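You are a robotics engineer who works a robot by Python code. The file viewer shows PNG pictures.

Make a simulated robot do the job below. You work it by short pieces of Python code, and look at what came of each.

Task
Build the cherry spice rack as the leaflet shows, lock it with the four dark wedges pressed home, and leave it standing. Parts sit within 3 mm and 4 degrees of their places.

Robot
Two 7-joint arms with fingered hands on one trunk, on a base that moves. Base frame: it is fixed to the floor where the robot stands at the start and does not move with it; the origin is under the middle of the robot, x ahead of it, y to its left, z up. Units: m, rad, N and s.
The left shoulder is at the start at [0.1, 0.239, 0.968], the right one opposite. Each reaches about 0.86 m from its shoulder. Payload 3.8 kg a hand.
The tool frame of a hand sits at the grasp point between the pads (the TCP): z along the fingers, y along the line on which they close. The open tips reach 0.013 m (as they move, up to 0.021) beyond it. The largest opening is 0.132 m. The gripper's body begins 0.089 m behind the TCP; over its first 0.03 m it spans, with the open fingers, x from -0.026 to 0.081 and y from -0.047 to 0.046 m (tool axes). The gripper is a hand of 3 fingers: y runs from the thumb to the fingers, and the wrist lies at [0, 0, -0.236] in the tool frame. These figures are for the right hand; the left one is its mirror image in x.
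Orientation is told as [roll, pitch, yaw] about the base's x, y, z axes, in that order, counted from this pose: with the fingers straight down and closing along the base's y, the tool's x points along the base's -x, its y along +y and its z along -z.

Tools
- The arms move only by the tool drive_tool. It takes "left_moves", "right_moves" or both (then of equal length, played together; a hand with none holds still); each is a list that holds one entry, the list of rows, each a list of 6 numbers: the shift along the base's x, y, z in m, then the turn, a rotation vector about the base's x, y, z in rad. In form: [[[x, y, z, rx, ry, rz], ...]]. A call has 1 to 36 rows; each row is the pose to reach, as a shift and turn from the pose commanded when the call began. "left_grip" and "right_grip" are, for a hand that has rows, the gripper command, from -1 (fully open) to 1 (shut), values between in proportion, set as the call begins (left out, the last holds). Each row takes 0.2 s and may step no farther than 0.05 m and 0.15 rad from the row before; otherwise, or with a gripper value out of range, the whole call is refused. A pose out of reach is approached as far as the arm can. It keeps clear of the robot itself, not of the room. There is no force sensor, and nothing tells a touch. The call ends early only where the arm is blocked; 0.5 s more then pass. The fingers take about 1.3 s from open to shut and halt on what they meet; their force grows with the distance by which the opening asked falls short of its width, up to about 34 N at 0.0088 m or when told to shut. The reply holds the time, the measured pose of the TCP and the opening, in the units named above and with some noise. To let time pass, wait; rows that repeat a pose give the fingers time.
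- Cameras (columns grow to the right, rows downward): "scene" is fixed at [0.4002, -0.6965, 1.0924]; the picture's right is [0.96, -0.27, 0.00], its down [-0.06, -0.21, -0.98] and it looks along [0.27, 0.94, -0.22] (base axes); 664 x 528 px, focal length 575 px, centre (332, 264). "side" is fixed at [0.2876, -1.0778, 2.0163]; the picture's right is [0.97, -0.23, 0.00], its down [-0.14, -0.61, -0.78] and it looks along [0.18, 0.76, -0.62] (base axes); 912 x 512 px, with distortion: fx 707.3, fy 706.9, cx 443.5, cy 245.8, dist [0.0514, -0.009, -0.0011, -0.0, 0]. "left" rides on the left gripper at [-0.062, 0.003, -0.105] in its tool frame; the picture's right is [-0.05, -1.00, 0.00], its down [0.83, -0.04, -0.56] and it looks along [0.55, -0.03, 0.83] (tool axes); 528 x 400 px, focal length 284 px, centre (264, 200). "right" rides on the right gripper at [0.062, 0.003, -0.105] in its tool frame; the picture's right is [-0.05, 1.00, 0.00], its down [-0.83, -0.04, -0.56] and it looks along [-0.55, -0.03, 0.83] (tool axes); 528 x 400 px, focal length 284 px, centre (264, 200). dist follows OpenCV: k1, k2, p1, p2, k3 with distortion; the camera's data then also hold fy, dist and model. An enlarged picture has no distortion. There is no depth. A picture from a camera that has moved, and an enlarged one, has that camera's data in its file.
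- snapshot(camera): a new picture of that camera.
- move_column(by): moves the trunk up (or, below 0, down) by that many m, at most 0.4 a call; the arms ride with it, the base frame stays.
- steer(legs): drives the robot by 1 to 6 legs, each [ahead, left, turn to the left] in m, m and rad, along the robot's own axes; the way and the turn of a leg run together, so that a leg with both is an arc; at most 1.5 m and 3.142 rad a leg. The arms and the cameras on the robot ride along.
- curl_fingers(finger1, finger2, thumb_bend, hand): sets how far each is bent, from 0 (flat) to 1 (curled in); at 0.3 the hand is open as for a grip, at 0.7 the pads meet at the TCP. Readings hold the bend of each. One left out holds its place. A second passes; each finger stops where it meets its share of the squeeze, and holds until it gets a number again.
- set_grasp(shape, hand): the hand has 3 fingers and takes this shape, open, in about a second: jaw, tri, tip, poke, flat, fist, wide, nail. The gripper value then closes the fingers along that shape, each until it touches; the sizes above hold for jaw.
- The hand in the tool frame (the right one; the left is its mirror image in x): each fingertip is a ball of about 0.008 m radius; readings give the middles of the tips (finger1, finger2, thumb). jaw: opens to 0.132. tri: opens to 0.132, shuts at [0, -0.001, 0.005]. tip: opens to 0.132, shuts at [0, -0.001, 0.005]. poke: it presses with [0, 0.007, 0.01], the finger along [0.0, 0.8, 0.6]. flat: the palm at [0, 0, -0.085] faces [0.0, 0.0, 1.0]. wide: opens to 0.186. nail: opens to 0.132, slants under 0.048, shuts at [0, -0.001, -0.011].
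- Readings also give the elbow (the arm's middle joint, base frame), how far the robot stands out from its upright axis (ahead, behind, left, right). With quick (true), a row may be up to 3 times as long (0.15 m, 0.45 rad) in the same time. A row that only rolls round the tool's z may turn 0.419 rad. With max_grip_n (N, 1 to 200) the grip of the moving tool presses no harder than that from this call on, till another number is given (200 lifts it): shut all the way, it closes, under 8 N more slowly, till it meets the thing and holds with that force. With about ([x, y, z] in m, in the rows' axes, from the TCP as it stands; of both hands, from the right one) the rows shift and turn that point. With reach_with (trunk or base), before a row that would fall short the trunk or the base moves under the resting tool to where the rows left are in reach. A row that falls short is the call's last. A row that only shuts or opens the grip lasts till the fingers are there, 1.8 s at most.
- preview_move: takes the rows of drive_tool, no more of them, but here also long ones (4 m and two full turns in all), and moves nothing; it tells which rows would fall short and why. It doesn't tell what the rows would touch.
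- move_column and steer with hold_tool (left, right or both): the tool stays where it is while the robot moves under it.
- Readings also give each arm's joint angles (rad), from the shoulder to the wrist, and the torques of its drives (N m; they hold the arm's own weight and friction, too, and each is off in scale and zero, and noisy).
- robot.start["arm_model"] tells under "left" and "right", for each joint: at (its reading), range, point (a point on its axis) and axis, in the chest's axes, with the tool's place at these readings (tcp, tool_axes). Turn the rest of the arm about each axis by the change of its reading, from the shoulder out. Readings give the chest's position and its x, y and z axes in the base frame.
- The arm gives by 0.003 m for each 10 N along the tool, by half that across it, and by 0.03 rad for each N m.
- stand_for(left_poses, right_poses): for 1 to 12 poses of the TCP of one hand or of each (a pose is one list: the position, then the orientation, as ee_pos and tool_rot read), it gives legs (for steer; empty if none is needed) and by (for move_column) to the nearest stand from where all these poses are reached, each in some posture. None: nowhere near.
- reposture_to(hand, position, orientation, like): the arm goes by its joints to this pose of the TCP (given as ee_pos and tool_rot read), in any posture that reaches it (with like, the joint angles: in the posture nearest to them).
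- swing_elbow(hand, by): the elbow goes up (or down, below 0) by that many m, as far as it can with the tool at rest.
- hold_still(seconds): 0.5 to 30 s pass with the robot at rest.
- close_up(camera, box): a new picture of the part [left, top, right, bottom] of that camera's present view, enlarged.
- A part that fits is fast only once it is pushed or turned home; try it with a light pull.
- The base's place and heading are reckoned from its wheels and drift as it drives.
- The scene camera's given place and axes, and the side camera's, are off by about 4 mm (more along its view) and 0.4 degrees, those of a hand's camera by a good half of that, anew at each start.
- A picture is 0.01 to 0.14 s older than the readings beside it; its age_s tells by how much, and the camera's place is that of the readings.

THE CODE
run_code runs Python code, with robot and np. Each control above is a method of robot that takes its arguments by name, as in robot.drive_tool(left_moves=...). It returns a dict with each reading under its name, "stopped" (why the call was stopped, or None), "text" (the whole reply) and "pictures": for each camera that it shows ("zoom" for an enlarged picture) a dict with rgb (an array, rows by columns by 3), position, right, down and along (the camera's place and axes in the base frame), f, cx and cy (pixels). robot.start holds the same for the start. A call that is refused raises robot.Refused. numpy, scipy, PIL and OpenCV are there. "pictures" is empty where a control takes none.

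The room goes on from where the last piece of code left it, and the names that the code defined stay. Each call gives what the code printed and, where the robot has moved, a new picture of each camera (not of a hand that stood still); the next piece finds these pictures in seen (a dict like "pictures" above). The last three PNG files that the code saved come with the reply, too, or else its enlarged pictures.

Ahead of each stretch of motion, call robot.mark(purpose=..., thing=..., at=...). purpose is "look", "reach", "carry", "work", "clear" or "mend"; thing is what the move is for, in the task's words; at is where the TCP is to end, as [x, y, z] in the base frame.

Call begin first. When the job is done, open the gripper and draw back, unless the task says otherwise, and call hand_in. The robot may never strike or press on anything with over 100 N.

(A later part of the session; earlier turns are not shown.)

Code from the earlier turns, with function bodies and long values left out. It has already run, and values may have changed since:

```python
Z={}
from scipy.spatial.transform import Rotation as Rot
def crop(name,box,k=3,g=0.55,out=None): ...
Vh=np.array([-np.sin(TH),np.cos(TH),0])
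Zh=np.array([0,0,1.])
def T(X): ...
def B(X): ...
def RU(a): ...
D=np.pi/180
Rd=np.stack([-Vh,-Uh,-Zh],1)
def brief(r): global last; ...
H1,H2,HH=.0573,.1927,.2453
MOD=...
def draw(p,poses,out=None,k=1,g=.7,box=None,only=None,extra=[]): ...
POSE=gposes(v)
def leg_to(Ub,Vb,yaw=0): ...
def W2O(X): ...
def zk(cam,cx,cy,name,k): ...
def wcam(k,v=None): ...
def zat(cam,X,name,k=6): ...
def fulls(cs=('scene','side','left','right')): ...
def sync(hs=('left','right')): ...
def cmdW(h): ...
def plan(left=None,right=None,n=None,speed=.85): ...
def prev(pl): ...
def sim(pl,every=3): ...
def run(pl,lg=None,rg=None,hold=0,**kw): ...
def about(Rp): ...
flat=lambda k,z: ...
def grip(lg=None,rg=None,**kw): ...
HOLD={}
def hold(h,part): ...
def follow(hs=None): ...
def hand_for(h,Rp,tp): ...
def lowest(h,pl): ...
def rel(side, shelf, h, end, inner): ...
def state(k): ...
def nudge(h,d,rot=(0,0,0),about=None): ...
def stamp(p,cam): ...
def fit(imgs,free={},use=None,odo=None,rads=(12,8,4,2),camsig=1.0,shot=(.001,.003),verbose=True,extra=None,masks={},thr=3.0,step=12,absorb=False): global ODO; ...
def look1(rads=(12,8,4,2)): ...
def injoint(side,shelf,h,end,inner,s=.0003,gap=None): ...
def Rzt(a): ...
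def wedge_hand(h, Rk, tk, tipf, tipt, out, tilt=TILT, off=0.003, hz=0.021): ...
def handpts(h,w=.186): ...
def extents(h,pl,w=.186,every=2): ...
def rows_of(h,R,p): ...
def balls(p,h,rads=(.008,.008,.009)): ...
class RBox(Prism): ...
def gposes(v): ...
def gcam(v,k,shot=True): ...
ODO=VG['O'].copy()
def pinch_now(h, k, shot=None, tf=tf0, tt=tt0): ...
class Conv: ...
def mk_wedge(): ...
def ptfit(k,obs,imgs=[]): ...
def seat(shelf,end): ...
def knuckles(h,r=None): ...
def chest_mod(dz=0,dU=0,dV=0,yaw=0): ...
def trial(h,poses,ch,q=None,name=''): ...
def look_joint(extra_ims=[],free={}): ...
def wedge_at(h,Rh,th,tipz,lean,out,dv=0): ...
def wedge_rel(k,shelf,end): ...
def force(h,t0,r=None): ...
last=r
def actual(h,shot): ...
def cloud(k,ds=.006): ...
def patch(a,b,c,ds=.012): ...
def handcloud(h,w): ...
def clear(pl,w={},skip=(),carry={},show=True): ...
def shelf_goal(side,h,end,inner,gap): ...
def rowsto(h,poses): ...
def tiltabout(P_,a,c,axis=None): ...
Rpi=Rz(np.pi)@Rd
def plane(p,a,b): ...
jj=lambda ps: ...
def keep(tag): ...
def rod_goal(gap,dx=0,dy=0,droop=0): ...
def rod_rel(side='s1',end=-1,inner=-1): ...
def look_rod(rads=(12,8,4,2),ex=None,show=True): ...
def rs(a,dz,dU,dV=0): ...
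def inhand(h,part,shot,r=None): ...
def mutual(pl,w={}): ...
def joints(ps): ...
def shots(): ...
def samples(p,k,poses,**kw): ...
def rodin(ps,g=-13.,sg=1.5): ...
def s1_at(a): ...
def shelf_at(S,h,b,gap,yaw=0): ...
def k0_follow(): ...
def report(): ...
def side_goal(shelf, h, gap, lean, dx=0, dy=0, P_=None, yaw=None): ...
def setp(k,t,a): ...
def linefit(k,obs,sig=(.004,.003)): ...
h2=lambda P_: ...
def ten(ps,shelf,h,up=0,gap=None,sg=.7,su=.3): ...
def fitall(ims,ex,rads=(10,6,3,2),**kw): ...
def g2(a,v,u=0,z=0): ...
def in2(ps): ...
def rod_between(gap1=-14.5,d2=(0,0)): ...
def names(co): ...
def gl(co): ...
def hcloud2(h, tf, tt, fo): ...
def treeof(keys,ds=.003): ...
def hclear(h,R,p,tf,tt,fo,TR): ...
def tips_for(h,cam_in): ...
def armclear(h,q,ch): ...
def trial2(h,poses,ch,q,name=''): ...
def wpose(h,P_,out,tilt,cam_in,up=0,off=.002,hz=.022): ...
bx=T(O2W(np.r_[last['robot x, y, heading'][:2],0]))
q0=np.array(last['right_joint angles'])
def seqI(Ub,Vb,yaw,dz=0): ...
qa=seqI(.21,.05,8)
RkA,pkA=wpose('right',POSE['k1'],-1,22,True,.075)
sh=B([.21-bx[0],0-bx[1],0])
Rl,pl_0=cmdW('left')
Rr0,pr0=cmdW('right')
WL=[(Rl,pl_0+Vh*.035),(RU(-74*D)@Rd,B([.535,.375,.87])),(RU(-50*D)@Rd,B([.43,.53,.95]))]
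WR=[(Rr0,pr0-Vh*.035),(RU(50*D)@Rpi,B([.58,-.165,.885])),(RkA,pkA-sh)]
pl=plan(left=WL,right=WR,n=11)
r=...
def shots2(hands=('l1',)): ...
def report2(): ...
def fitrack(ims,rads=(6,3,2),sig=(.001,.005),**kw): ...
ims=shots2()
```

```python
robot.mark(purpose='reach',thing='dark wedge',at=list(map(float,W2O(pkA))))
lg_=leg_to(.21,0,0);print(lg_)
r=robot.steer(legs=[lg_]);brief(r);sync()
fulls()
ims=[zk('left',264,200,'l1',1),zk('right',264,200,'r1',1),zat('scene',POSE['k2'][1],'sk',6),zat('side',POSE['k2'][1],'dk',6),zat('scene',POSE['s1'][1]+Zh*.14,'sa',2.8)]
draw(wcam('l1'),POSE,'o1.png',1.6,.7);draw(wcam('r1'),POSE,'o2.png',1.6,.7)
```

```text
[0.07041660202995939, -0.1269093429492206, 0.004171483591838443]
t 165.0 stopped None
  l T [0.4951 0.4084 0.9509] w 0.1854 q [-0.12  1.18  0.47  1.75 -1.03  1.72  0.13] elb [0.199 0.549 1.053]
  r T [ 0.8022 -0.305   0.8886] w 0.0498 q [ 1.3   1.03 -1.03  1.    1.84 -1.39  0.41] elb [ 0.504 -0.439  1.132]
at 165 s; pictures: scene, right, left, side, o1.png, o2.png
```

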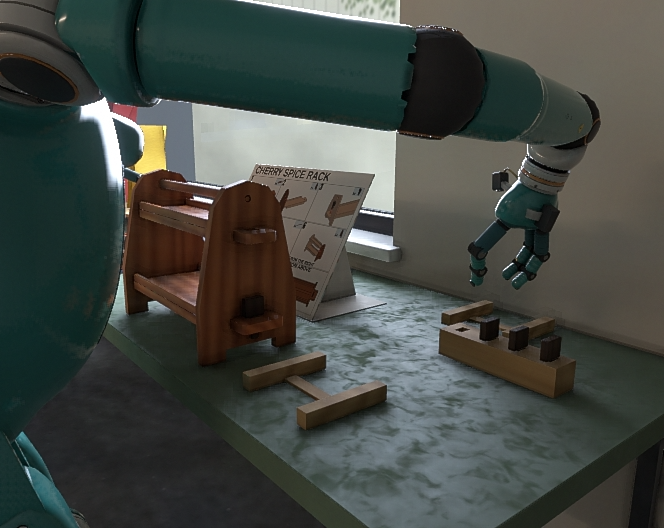

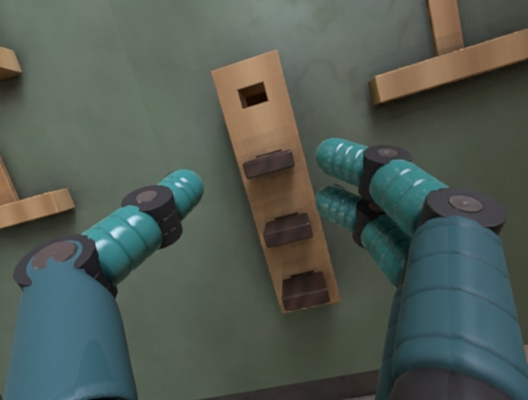

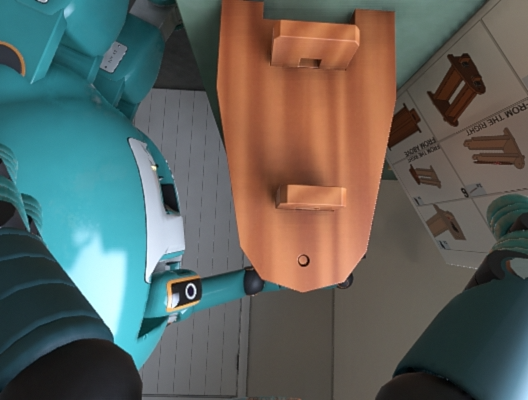

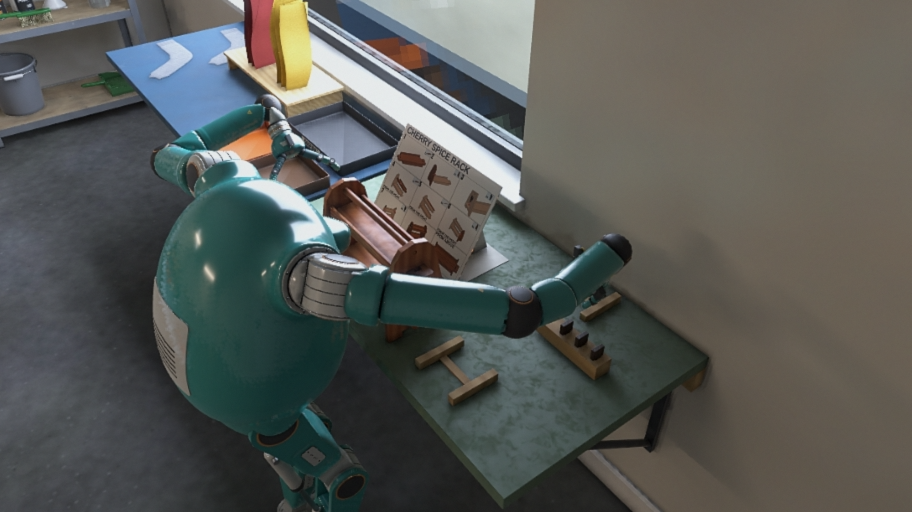

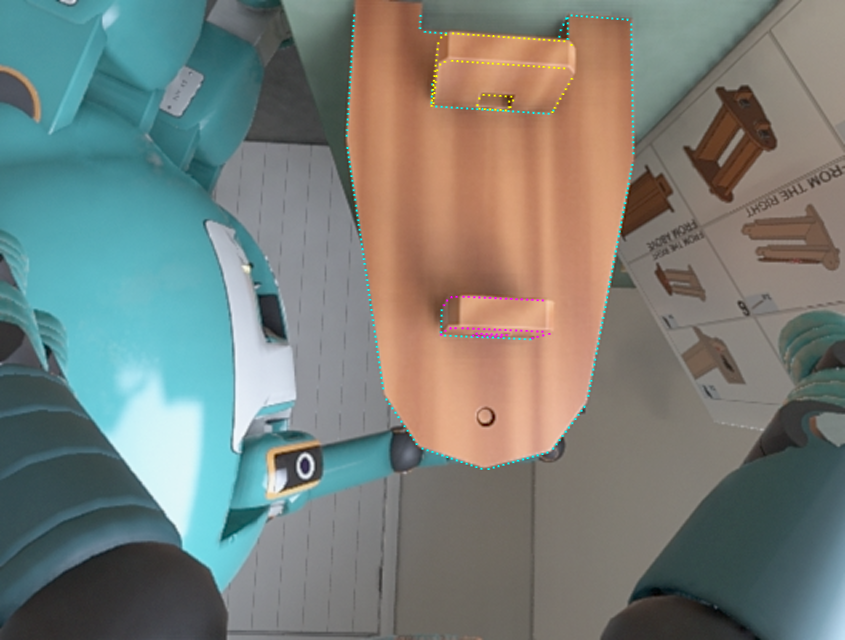

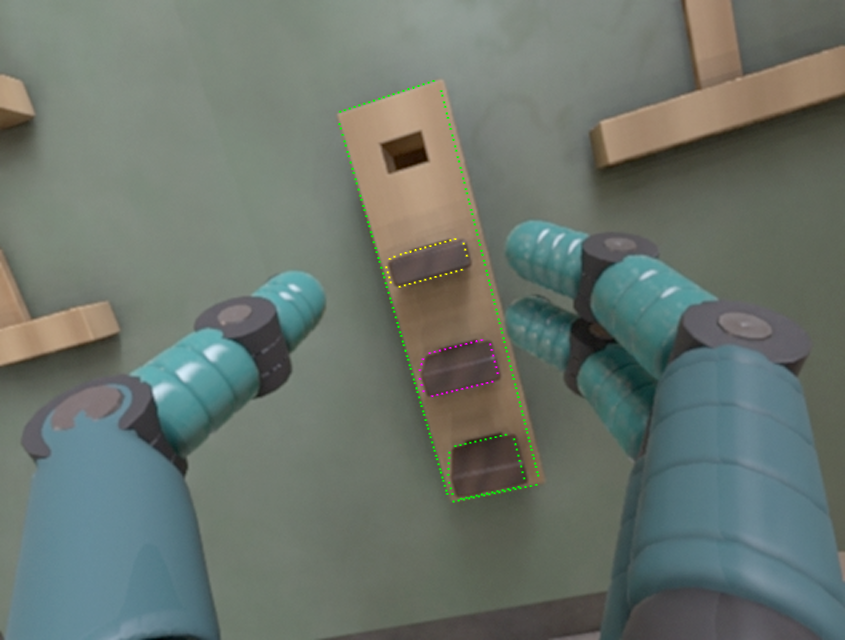

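```python
ims=['l1','r1','sk','dk',zat('right',POSE['k1'][1]+Zh*.02,'r2',2.5)]
fit(ims,{k:(.0005,.008) for k in('k1','k2','k3')},use=['s2','w','n','blk','k1','k2','k3'],odo=[.006,.006,.012,.0002],rads=(8,5,3,2))
for k in('k1','k2','k3'):state(k)
pinch_now('right','k1','r1',*tips_for('right',True)[:2])
draw(wcam('r2'),POSE,'o1.png',1.6,.7);draw(wcam('sk'),POSE,'o2.png',1.3,.7)
zat('left',POSE['s2'][1]+Zh*HH,'l3',6);crop('l3',(0,0,528,400),1.3,.8,'o3.png')
```

```text
k1 moved [ 0.38 -0.07  0.04] [-0.44  0.11 -0.16] sd [0.2 0.2 0.1] [0.3  0.34 0.27]
  k2 moved [ 0.32  0.02 -0.04] [ 0.18 -0.09  0.02] sd [0.2 0.1 0.1] [0.31 0.35 0.27]
  k3 moved [ 0.35 -0.02 -0.08] [-0.1  -0.03 -0.02] sd [0.3 0.2 0.2] [0.32 0.35 0.25]
  ODO [-0.0022  0.0012 -0.0118  0.0001] sd [0.001  0.0015 0.002  0.0002]
  in/found/all l1:s2 62/65/66 l1:w 22/23/25 l1:n 11/13/15 r1:blk 13/28/33 r1:k1 8/8/9 r1:k2 7/10/10 r1:k3 7/9/9 sk:blk 39/46/49 sk:k1 28/32/32 sk:k2 24/31/32 sk:k3 31/32/35 dk:blk 42/49/70 dk:k1 14/14/18 dk:k2 14/15/18 dk:k3 15/15/18 r2:blk 12/13/24 r2:k1 15/20/23 r2:k2 12/15/17
  cam {'left[': [-0.1, 0.5, -0.7, -1.7, 0.4, 0.4], 'right': [0.3, 0.4, 0.7, -0.4, 0.5, 0.2], 'scene': [0.0, -0.1, -0.1, 0.0, 0.1, 0.1], 'side': [0.0, -0.0, -0.0, 0.1, 0.1, 0.0]}
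   k1 [ 0.7985 -0.3076  0.7921] [ 0.4  -0.49  0.06]
   k2 [ 0.7987 -0.3574  0.7919] [ 0.58 -0.04  0.32]
   k3 [ 0.7985 -0.4078  0.7921] [ 0.35 -0.01  0.33]
  pinch in wedge frame mm [array([25.8,  0.9, 93.4]), array([-24.6,   0.5,  93.4])]  hand vs cmd [ 0.4 -2.2 -1.4]
at 165 s; pictures: o1.png, o2.png, o3.png
```

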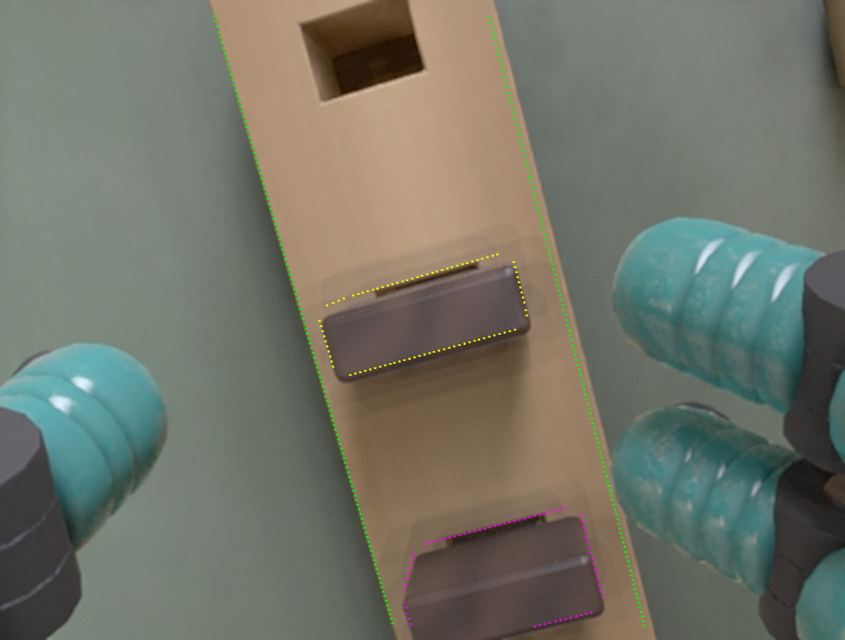

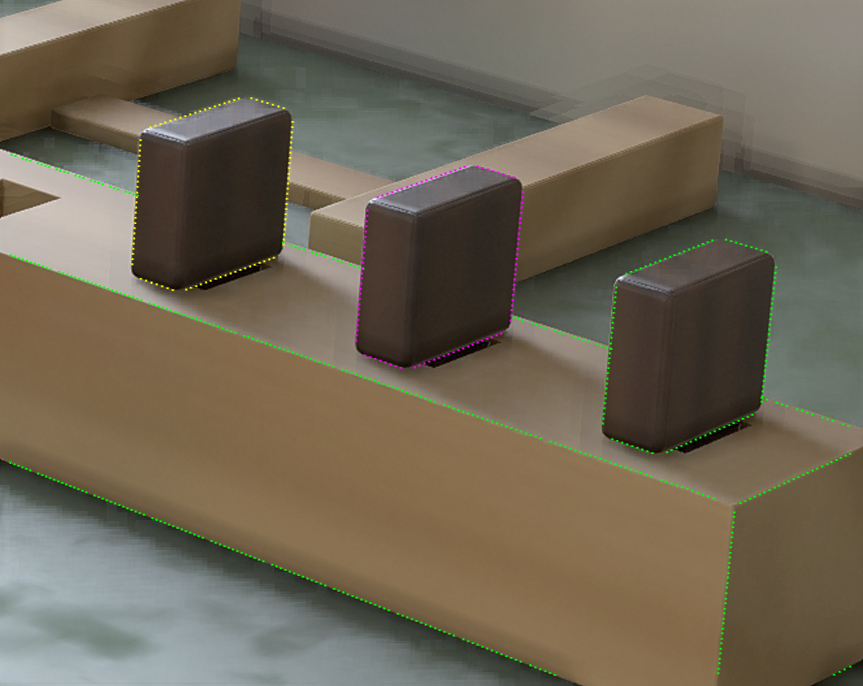

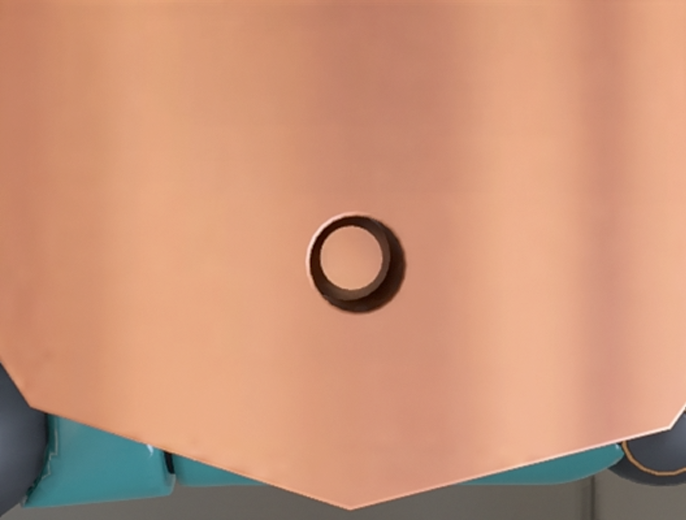

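```python
zat('right',POSE['k1'][1]+Zh*.03,'r3',5);crop('r3',(0,0,528,400),1.6,.6,'o3.png')
```

```text
at 165 s; pictures: o3.png
```

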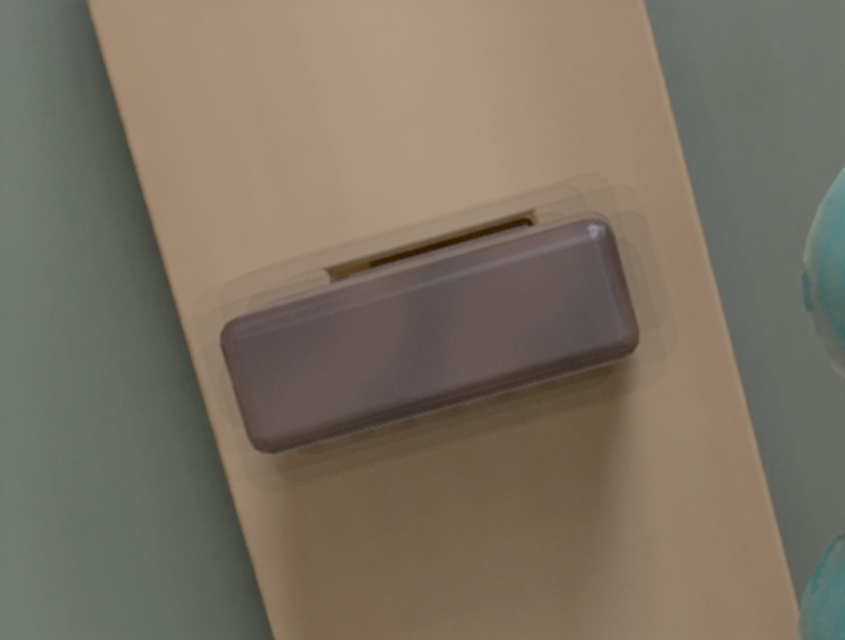

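```python
s_=1/1.6
obs=[('r3',[-.0165,-.006,.0285],[-.0165,.006,.0285],np.array([(222,345),(250,437)])*s_),('r3',[.0165,-.006,.0285],[.0165,.006,.0285],np.array([(609,228),(638,335)])*s_),
     ('r3',[-.0165,-.006,.0285],[.0165,-.006,.0285],np.array([(285,451),(620,359)])*s_),('r3',[-.0165,.006,.0015],[.0165,.006,.0015],np.array([(250,314),(580,214)])*s_)]
Pk=linefit('k1',obs,sig=(.004,.003));dd_=Pk[1]-POSE['k1'][1];print(T(dd_)*1e3)
ODO[:2]-=dd_[:2]
for k in('r1','r2','r3','l1'):Z[k]['odo']=ODO.copy()
fit(['r1','r2','r3'],{},use=['blk','k1','k2','k3'],rads=(2.5,1.5),masks={'r3':[(190,120,345,185)],'r2':[(225,155,305,190),(270,315,345,345)]})
fit(['l1','r1','r2','r3'],{},use=['s2','w','n','blk','k1','k2','k3'],odo=[.003,.003,.006,.0002],rads=(3,2,1.5),masks={'r3':[(190,120,345,185)],'r2':[(225,155,305,190),(270,315,345,345)]})
pinch_now('right','k1','r1',*tips_for('right',True)[:2])
draw(wcam('r2'),POSE,'o1.png',1.6,.7);draw(wcam('r3'),POSE,'o2.png',1.6,.7)
```

```text
linefit [ 0.06 -1.69 -0.5 ] [-0.21  0.01  0.11] [-0.7 -0.4  0.4  0.7 -1.5 -1.5  2.9  0.6]
[ 0.0649 -1.6927 -0.4967]
  in/found/all r1:blk 21/22/33 r1:k1 4/7/9 r1:k2 7/9/10 r1:k3 5/5/9 r2:blk 12/12/24 r2:k1 3/12/23 r2:k2 5/8/15 r3:blk 12/12/24 r3:k1 8/9/36
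  cam {'right': [0.6, 0.6, 0.2, 0.0, 0.2, -0.3]}
  ODO [-0.0023  0.0018 -0.0117  0.0001] sd [0.0008 0.0013 0.0017 0.0002]
  in/found/all l1:s2 63/65/66 l1:w 22/22/25 l1:n 11/13/15 r1:blk 21/22/33 r1:k1 4/7/9 r1:k2 7/10/10 r1:k3 4/7/9 r2:blk 12/12/24 r2:k1 10/13/23 r2:k2 7/8/15 r3:blk 12/12/24 r3:k1 17/17/36
  cam {'left[': [-0.2, 0.5, -0.2, -2.1, 0.1, 0.5], 'right': [0.3, 0.2, 0.1, 0.7, -0.1, 0.3]}
  pinch in wedge frame mm [array([26.1,  2.1, 93.9]), array([-24.4,   1.6,  93.9])]  hand vs cmd [ 0.5 -1.8 -0.9]
at 165 s; pictures: o1.png, o2.png
```

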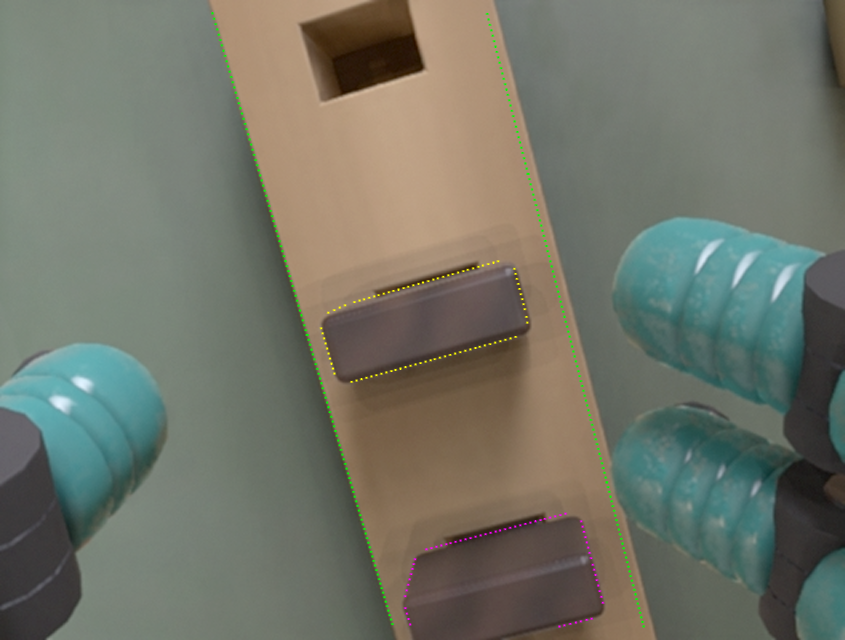

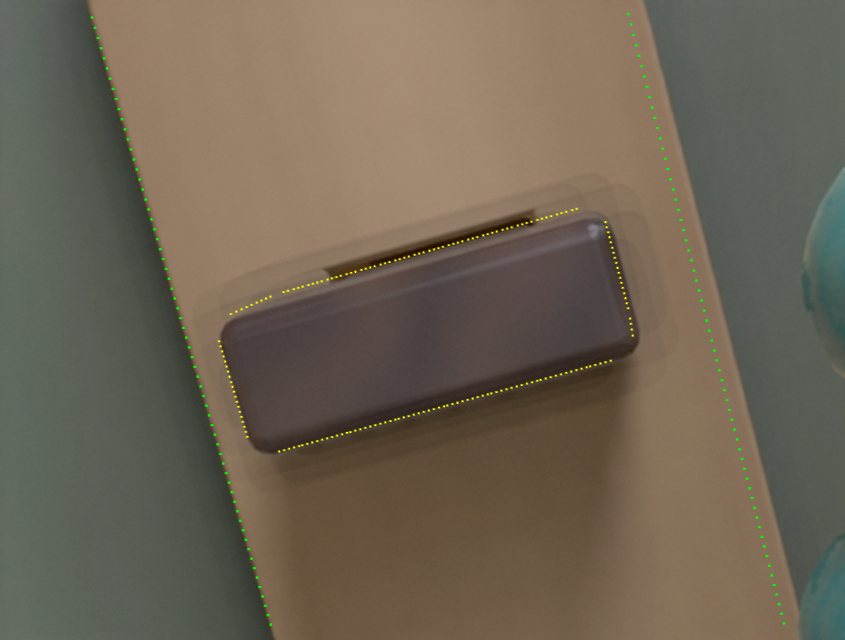

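```python
def hoff(h,shot):
    Ra,ta=actual(h,shot);Rc,tc=cmdW(h);return Ra@Rc.T,ta-tc
Qo,do=hoff('right','r1');print((T(Rot.from_matrix(Qo).as_rotvec())/D).round(2),T(do)*1e3)
Rk_,pk_=wpose('right',POSE['k1'],-1,22,True,0,off=.002,hz=.021)
pl=plan(right=[(Rk_,pk_-do*.7+Zh*.03),(Rk_,pk_-do*.7)],n=5);prev(pl)
robot.mark(purpose='reach',thing='dark wedge',at=list(map(float,pl['right'][1][-1])))
r=run(pl);fulls()
ims=[zk('right',264,200,'r1',1),zat('right',POSE['k1'][1]+Zh*.02,'r2',2),zat('scene',POSE['k1'][1]+Zh*.02,'sk',6)]
fit(['r1','r2'],{},use=['k1','k2','k3'],rads=(6,3,2))
pinch_now('right','k1','r1',*tips_for('right',True)[:2]);inhand('right','k1','r1')
draw(wcam('r2'),POSE,'o1.png',1.6,.7);draw(wcam('sk'),POSE,'o2.png',1.3,.7)
```

```text
[ 0.01 -0.06 -0.13] [ 0.4516 -1.7722 -0.8612]
5 rows: every row is in reach
t 166.4 stopped None
  l T [0.4949 0.4086 0.9509] w 0.1854 q [-0.12  1.18  0.47  1.75 -1.03  1.72  0.13] elb [0.199 0.549 1.053]
  r T [ 0.802  -0.3106  0.8157] w 0.0498 q [ 1.21  0.94 -1.03  0.88  1.81 -1.31  0.31] elb [ 0.506 -0.423  1.095]
   right lag mm [-0.1 -1.8  0.3] deg [ 0.53 -0.01 -0.01]
  in/found/all r1:k1 6/9/12 r1:k2 9/14/14 r1:k3 12/14/17 r2:k1 19/25/28 r2:k2 2/6/14
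  cam {'right': [-0.6, 1.3, 0.3, 0.2, -2.0, 1.6]}
  pinch in wedge frame mm [array([25. , -3.2, 21.9]), array([-25.4,  -3.3,  22. ])]  hand vs cmd [ 0.1 -2.5  0.3]
  tips in k1 [array([32.6, -5. , 21.5]), array([ 28.1, -27.2,  12.5]), array([-34.5,  -1.5,  22.9])] hand z in part [ 0.017  0.379 -0.925] hand x [0.238 0.897 0.372]
at 166 s; pictures: scene, right, side, o1.png, o2.png
```

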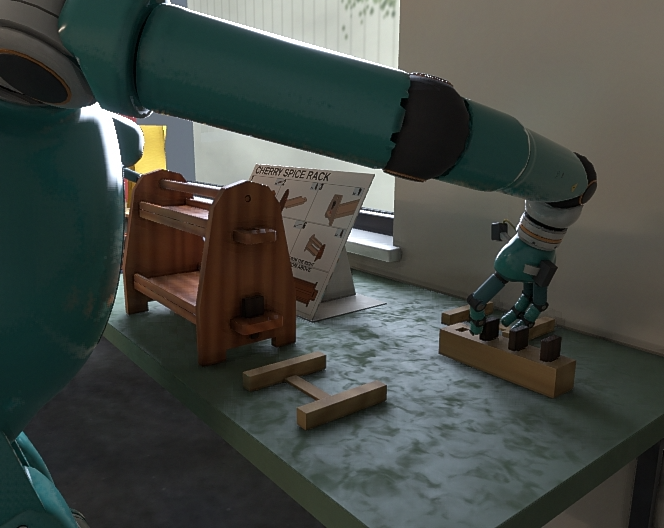

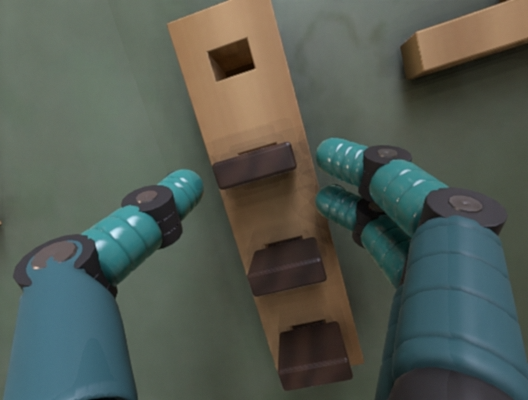

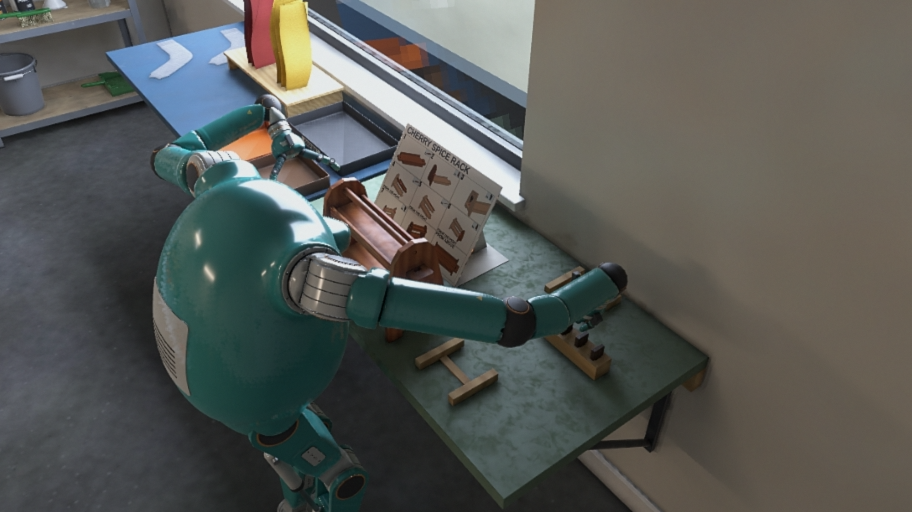

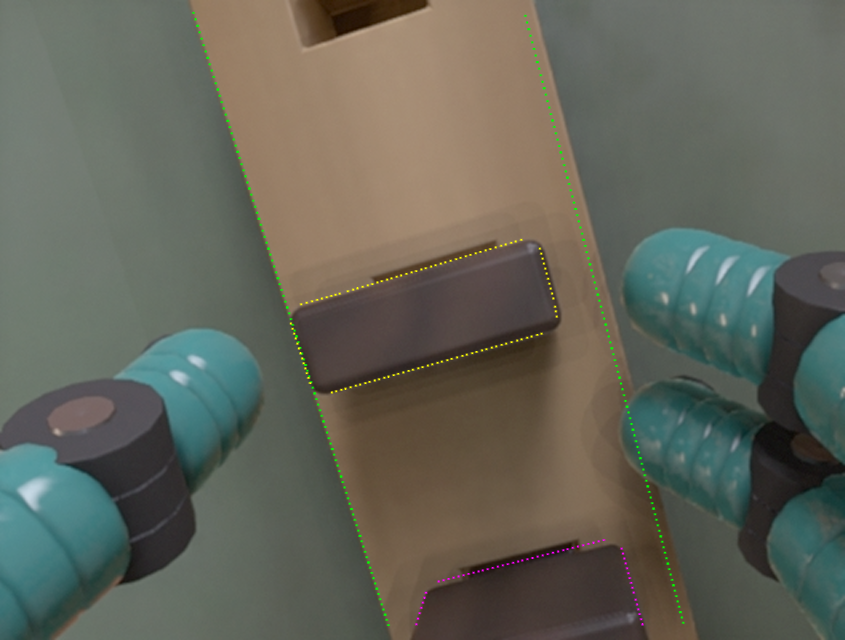

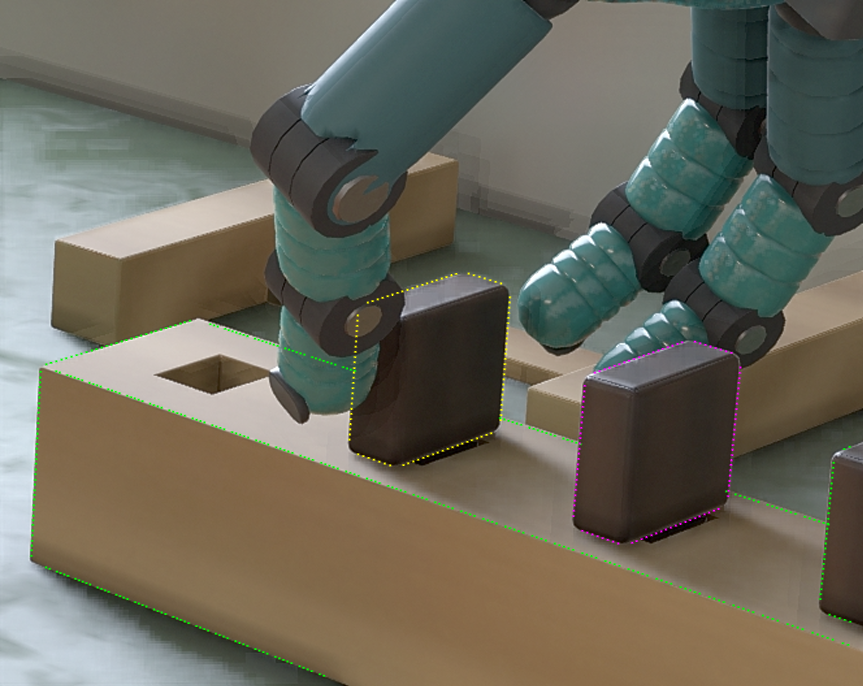

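```python
robot.mark(purpose='reach',thing='dark wedge',at=list(map(float,W2O(nudge('right',[0,1.5,0])[1]))))
r=run(rowsto('right',[nudge('right',[-.3,1.6,0])]))
r=grip(rg=.76);fulls()
ims=[zk('right',264,200,'r1',1),zat('right',POSE['k1'][1]+Zh*.02,'r2',2),zat('scene',POSE['k1'][1]+Zh*.02,'sk',6)]
fit(['r1','r2','sk'],{'k1':(.001,.03)},use=['k1','k2','k3'],rads=(6,3,2));state('k1')
inhand('right','k1','r1')
draw(wcam('r2'),POSE,'o1.png',1.6,.7);draw(wcam('sk'),POSE,'o2.png',1.3,.7)
```

```text
t 166.7 stopped None
  l T [0.4948 0.4087 0.9508] w 0.1854 q [-0.12  1.18  0.47  1.75 -1.03  1.72  0.13] elb [0.199 0.549 1.053]
  r T [ 0.8023 -0.308   0.8165] w 0.0498 q [ 1.21  0.94 -1.03  0.88  1.81 -1.31  0.31] elb [ 0.503 -0.423  1.097]
   right lag mm [ 0.6 -0.7  1.1] deg [0.31 0.05 0.11]
t 168.0 stopped None
  l T [0.4947 0.4084 0.9515] w 0.1854 q [-0.12  1.18  0.47  1.75 -1.03  1.72  0.13] elb [0.199 0.549 1.053]
  r T [ 0.8009 -0.3082  0.816 ] w 0.024 q [ 1.21  0.94 -1.03  0.89  1.81 -1.3   0.32] elb [ 0.505 -0.426  1.097]
   right [[0.0123, 0.0251, 0.0064], [-0.0121, 0.0063, -0.0002], [-0.0004, -0.0184, 0.0039]] [0.59, 0.72, 0.63]
  k1 moved [1.29 0.6  0.28] [0.77 1.03 0.93] sd [0.4 0.3 0.2] [0.43 0.85 0.51]
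  in/found/all r1:k1 6/10/12 r1:k2 6/8/13 r1:k3 12/14/16 r2:k1 15/21/28 r2:k2 3/3/12 sk:k1 9/16/32 sk:k2 31/32/32 sk:k3 11/11/11
  cam {'right': [-0.2, 0.7, -0.4, -0.5, -0.2, -0.6], 'scene': [0.1, -0.0, -0.0, -0.0, 0.1, 0.0]}
   k1 [ 0.7998 -0.307   0.7924] [1.17 0.55 0.99]
  tips in k1 [array([22.9, -0.3, 22.1]), array([ -1.5, -20.1,  20.5]), array([-22.5,  -2.1,  22.1])] hand z in part [ 0.041  0.362 -0.931] hand x [0.244 0.9   0.36 ]
at 168 s; pictures: scene, right, side, o1.png, o2.png
```

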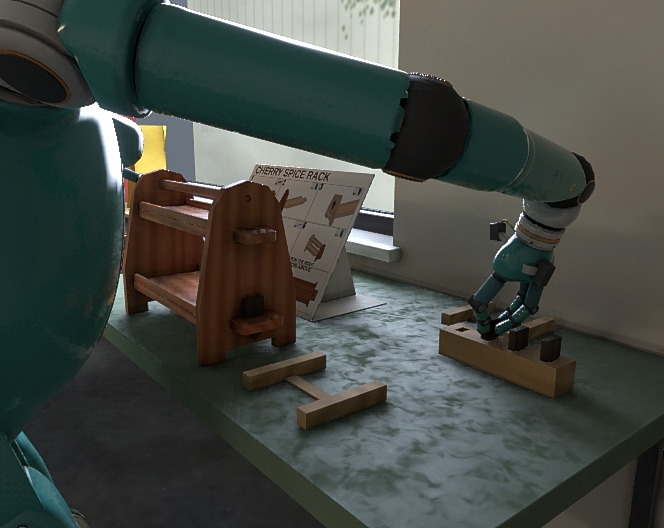

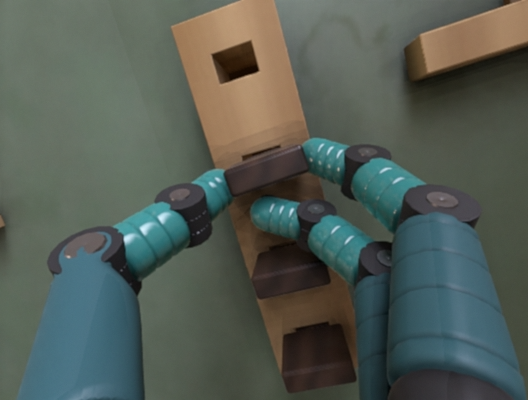

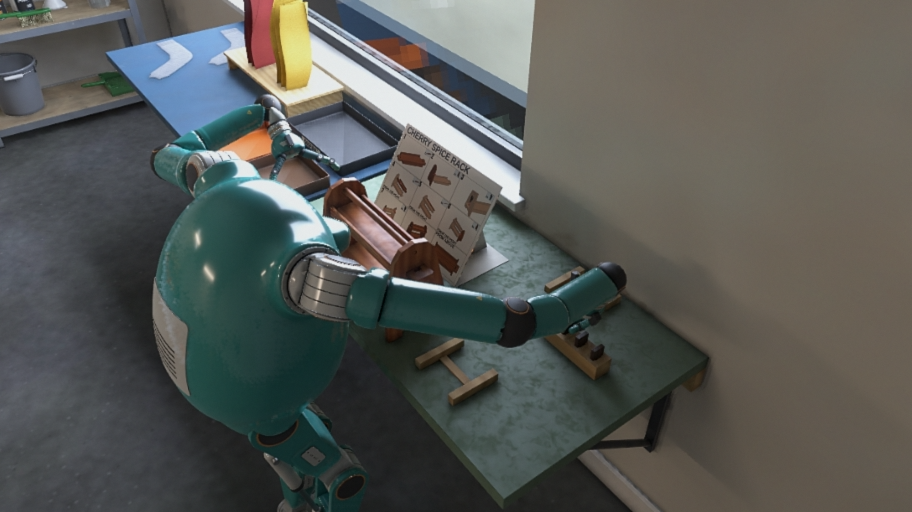

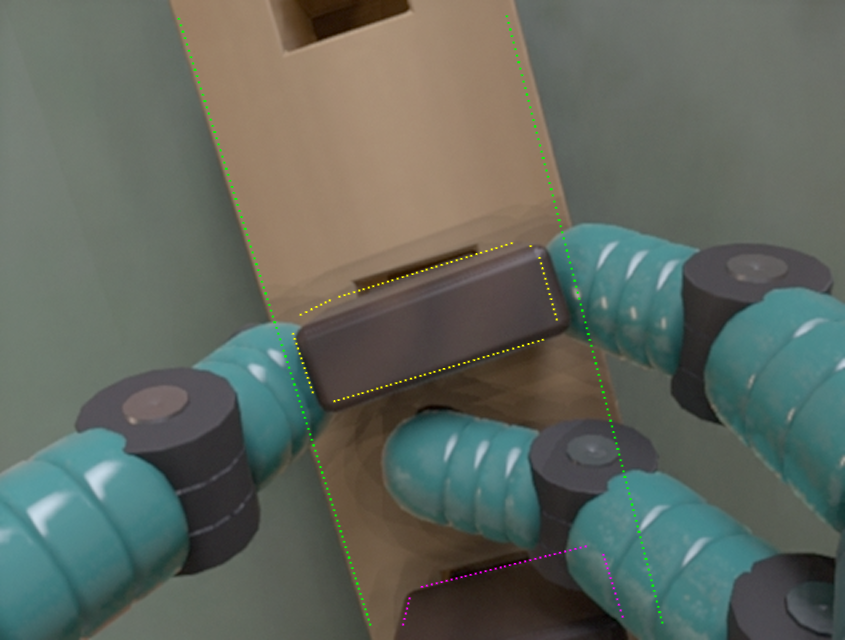

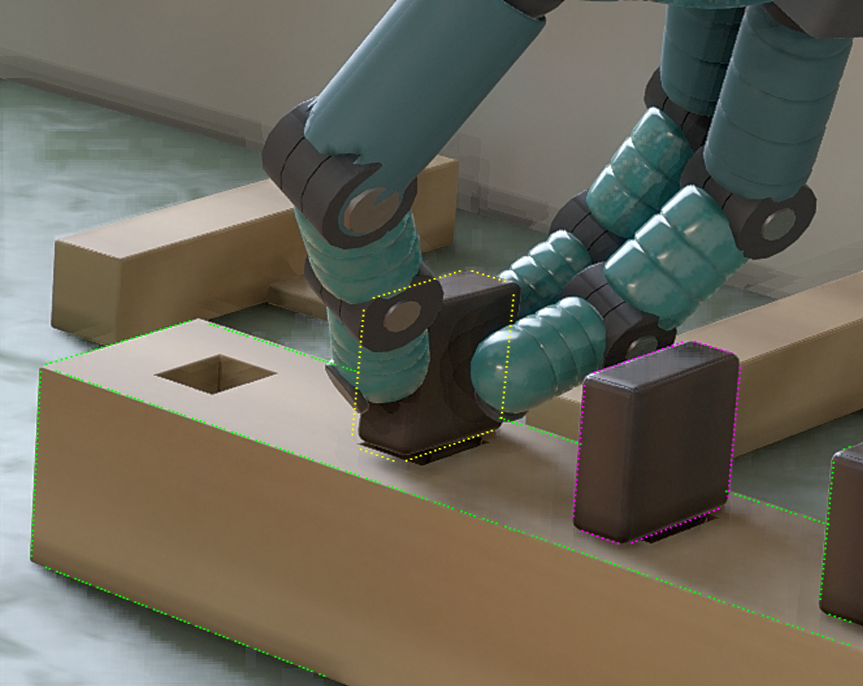

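```python
POSE['k1']=(POSE['k1'][0],POSE['k1'][1]+B([.0008,-.0008,.001]))
Ra,ta=actual('right','r1');Rp_,tp_=POSE['k1'];HOLD['right']=('k1',Ra.T@Rp_,Ra.T@(tp_-ta))
Rc,pc=cmdW('right');Rs1,ts1=seat('n',-1)
Wg=wedge_at('right',Rs1,ts1,10,4,-1,dv=6)
W=[(Rc,pc+B([-.002,0,.012])),(Rc,pc+B([-.0025,0,.05])),(Wg[0],B([.68,-.21,.97])),(Wg[0],Wg[1]+B([.008,-.03,.012])),Wg]
pl=plan(right=W,n=14);prev(pl);clear(pl,{'right':.03});print(T(pl['right'][1]).round(3)[:5])
robot.mark(purpose='carry',thing='dark wedge',at=list(map(float,pl['right'][1][-1])))
r=run(pl);print(r['right_fingertips']);follow();fulls()
def wshots(k,h='right'):
    c_=POSE[k][1];return [zk(h,264,200,'r1',1),zat(h,c_,'r2',2.2),zat('scene',c_-Zh*.01,'sk',6),zat('side',c_-Zh*.01,'dk',6)]
ims=wshots('k1')
draw(wcam('r2'),POSE,'o1.png',1.6,.7);draw(wcam('sk'),POSE,'o2.png',1.3,.7);draw(wcam('dk'),POSE,'o3.png',1.2,.7)
```

```text
14 rows: every row is in reach
   r hand 10k2 23k2 56 87 117 140 145 116 90 73 65 41 17s1 5s1
   r arm 185 213 227 249 274 300 289 274 263 253 243 232 214 203
   r k1 3bl 5bl 40 65 86 109 137 128 97 65 35n 22n 15n 9s1
   end q [ 1.44  1.22 -0.94  2.38  1.72 -1.23  1.75] elb [ 0.48 -0.47  1.2 ] err 0.0000
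[[ 0.8   -0.307  0.829]
 [ 0.799 -0.307  0.856]
 [ 0.791 -0.3    0.891]
 [ 0.77  -0.28   0.916]
 [ 0.745 -0.258  0.934]]
t 171.5 stopped None
  l T [0.495  0.4082 0.9515] w 0.1854 q [-0.12  1.18  0.48  1.75 -1.02  1.72  0.13] elb [0.199 0.549 1.053]
  r T [ 0.5358 -0.0738  1.0178] w 0.0238 q [ 1.46  1.23 -0.96  2.39  1.73 -1.22  1.76] elb [ 0.478 -0.467  1.199]
   right lag mm [-0.7 -1.1  0. ] deg [-0.28 -0.07 -0.01]
[[0.0111, 0.0241, 0.0063], [-0.0126, 0.0136, 0.0027], [0.0006, -0.0215, 0.0037]]
at 171 s; pictures: scene, right, side, o1.png, o2.png, o3.png
```

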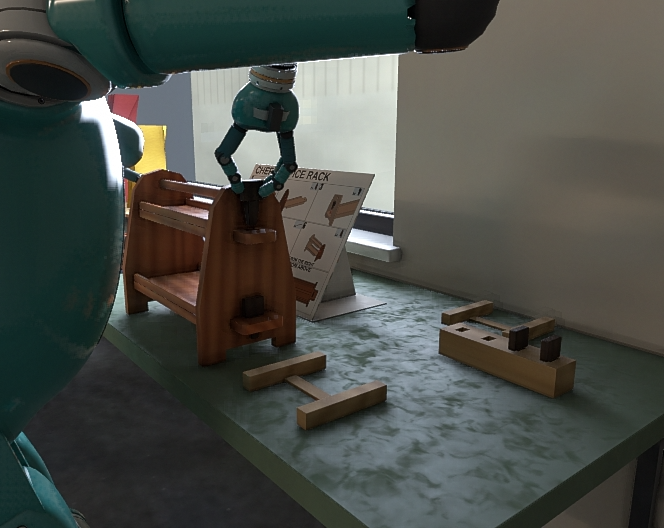

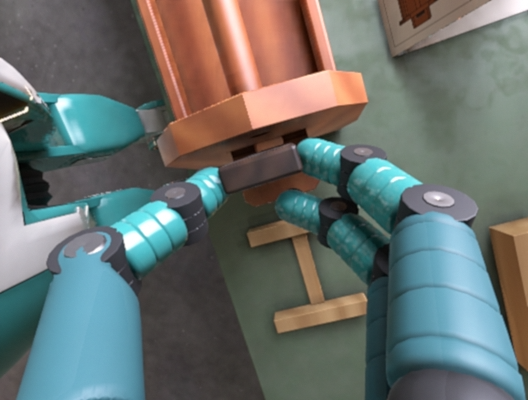

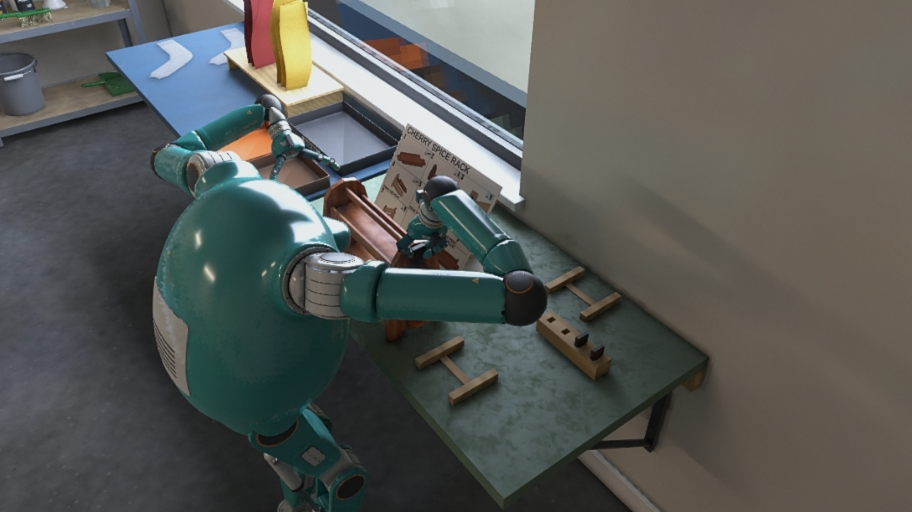

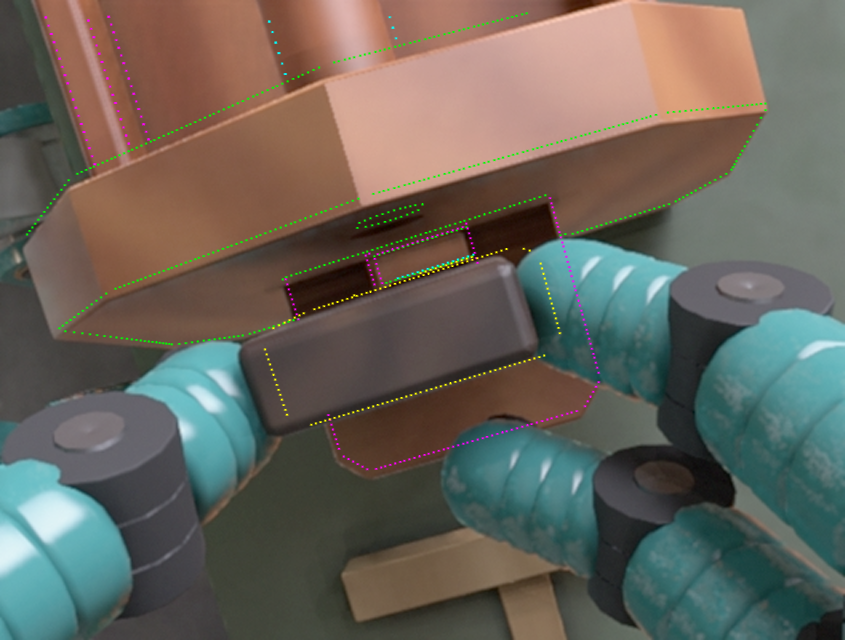

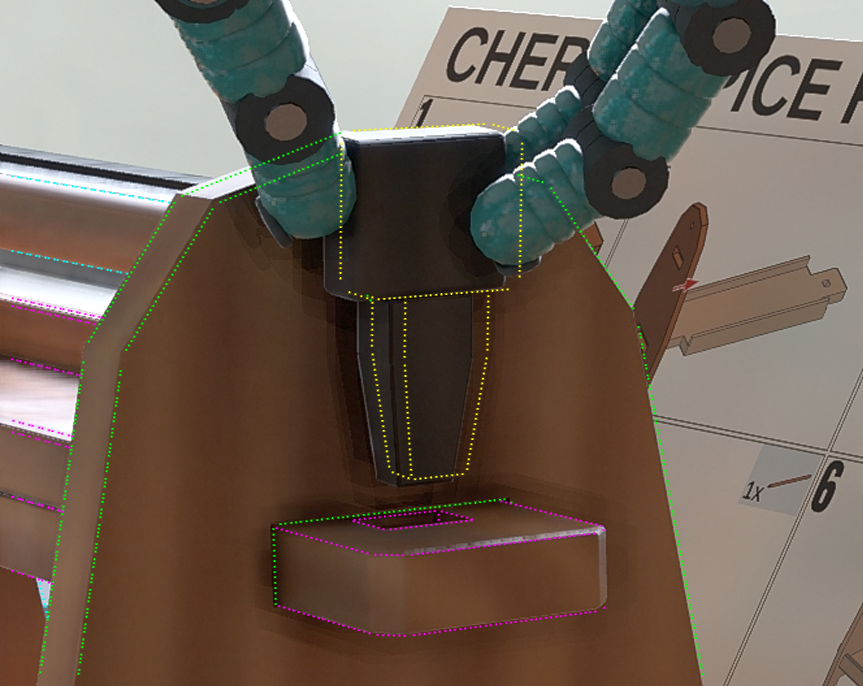

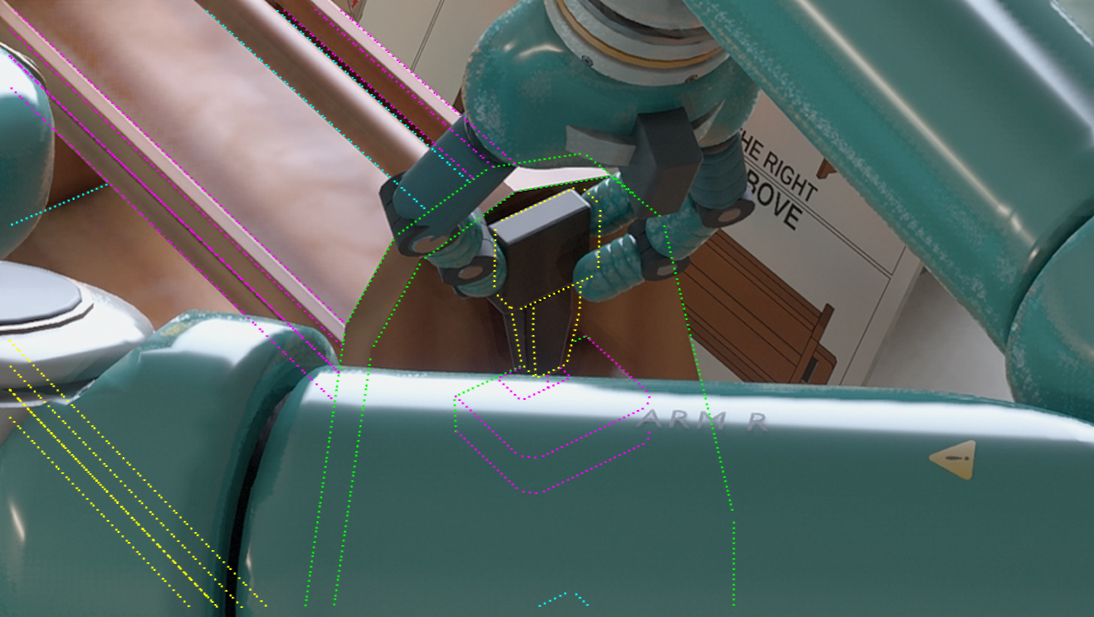

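```python
fit(['r1','r2'],{},use=['s1','n','rod'],rads=(10,6,3,2),shot=(.002,.004))
POSE['k1']=(POSE['k1'][0],POSE['k1'][1]+B([-.0035,0,-.001]))
fit(['r1','r2','sk','dk'],{'k1':(.002,.04)},use=['s1','n','k1'],rads=(5,3,2),shot=(.002,.004),thr=2.)
wedge_rel('k1','n',-1);inhand('right','k1','r1');Qo,do=hoff('right','r1');print((T(Rot.from_matrix(Qo).as_rotvec())/D).round(2),T(do)*1e3)
draw(wcam('r2'),POSE,'o1.png',1.6,.7);draw(wcam('sk'),POSE,'o2.png',1.5,.5,only=['k1','n']);draw(wcam('dk'),POSE,'o3.png',2,.6,box=(300,100,620,380),only=['k1','n'])
```

```text
in/found/all r1:s1 47/52/55 r1:n 41/46/58 r1:rod 11/11/13 r2:s1 75/105/110 r2:n 27/42/58 r2:rod 4/4/4
  cam {'right': [0.1, -0.3, -0.7, 1.4, -0.2, 0.7]}
  k1 moved [0.81 0.59 0.5 ] [-0.77 -0.27  0.43] sd [0.1 0.1 0.1] [0.23 0.22 0.28]
  in/found/all r1:s1 48/53/55 r1:n 41/47/57 r1:k1 11/12/12 r2:s1 71/105/112 r2:n 22/44/57 r2:k1 27/29/31 sk:s1 61/75/103 sk:n 49/61/67 sk:k1 49/58/68 dk:s1 22/25/94 dk:n 17/18/66 dk:k1 22/30/34
  cam {'right': [0.2, -0.1, -0.9, 2.2, -0.8, 0.3], 'scene': [0.3, 0.1, 0.1, -0.1, 0.3, -0.0], 'side': [0.1, -0.0, -0.0, -0.0, 0.2, -0.1]}
  wedge tip vs hole mm [-2.5 -5.9  9.5] head [-2.7 -7.9 44.4] turn [ 3.2 -0.3  0.4]
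  tips in k1 [array([23.4, -2.1, 21.1]), array([  7.1, -21.9,  16.2]), array([-23.5,  -1. ,  22.2])] hand z in part [ 0.043  0.372 -0.927] hand x [0.254 0.894 0.37 ]
[-0.1  -0.1  -0.14] [-0.2727 -0.5716 -0.2584]
at 171 s; pictures: o1.png, o2.png, o3.png
```

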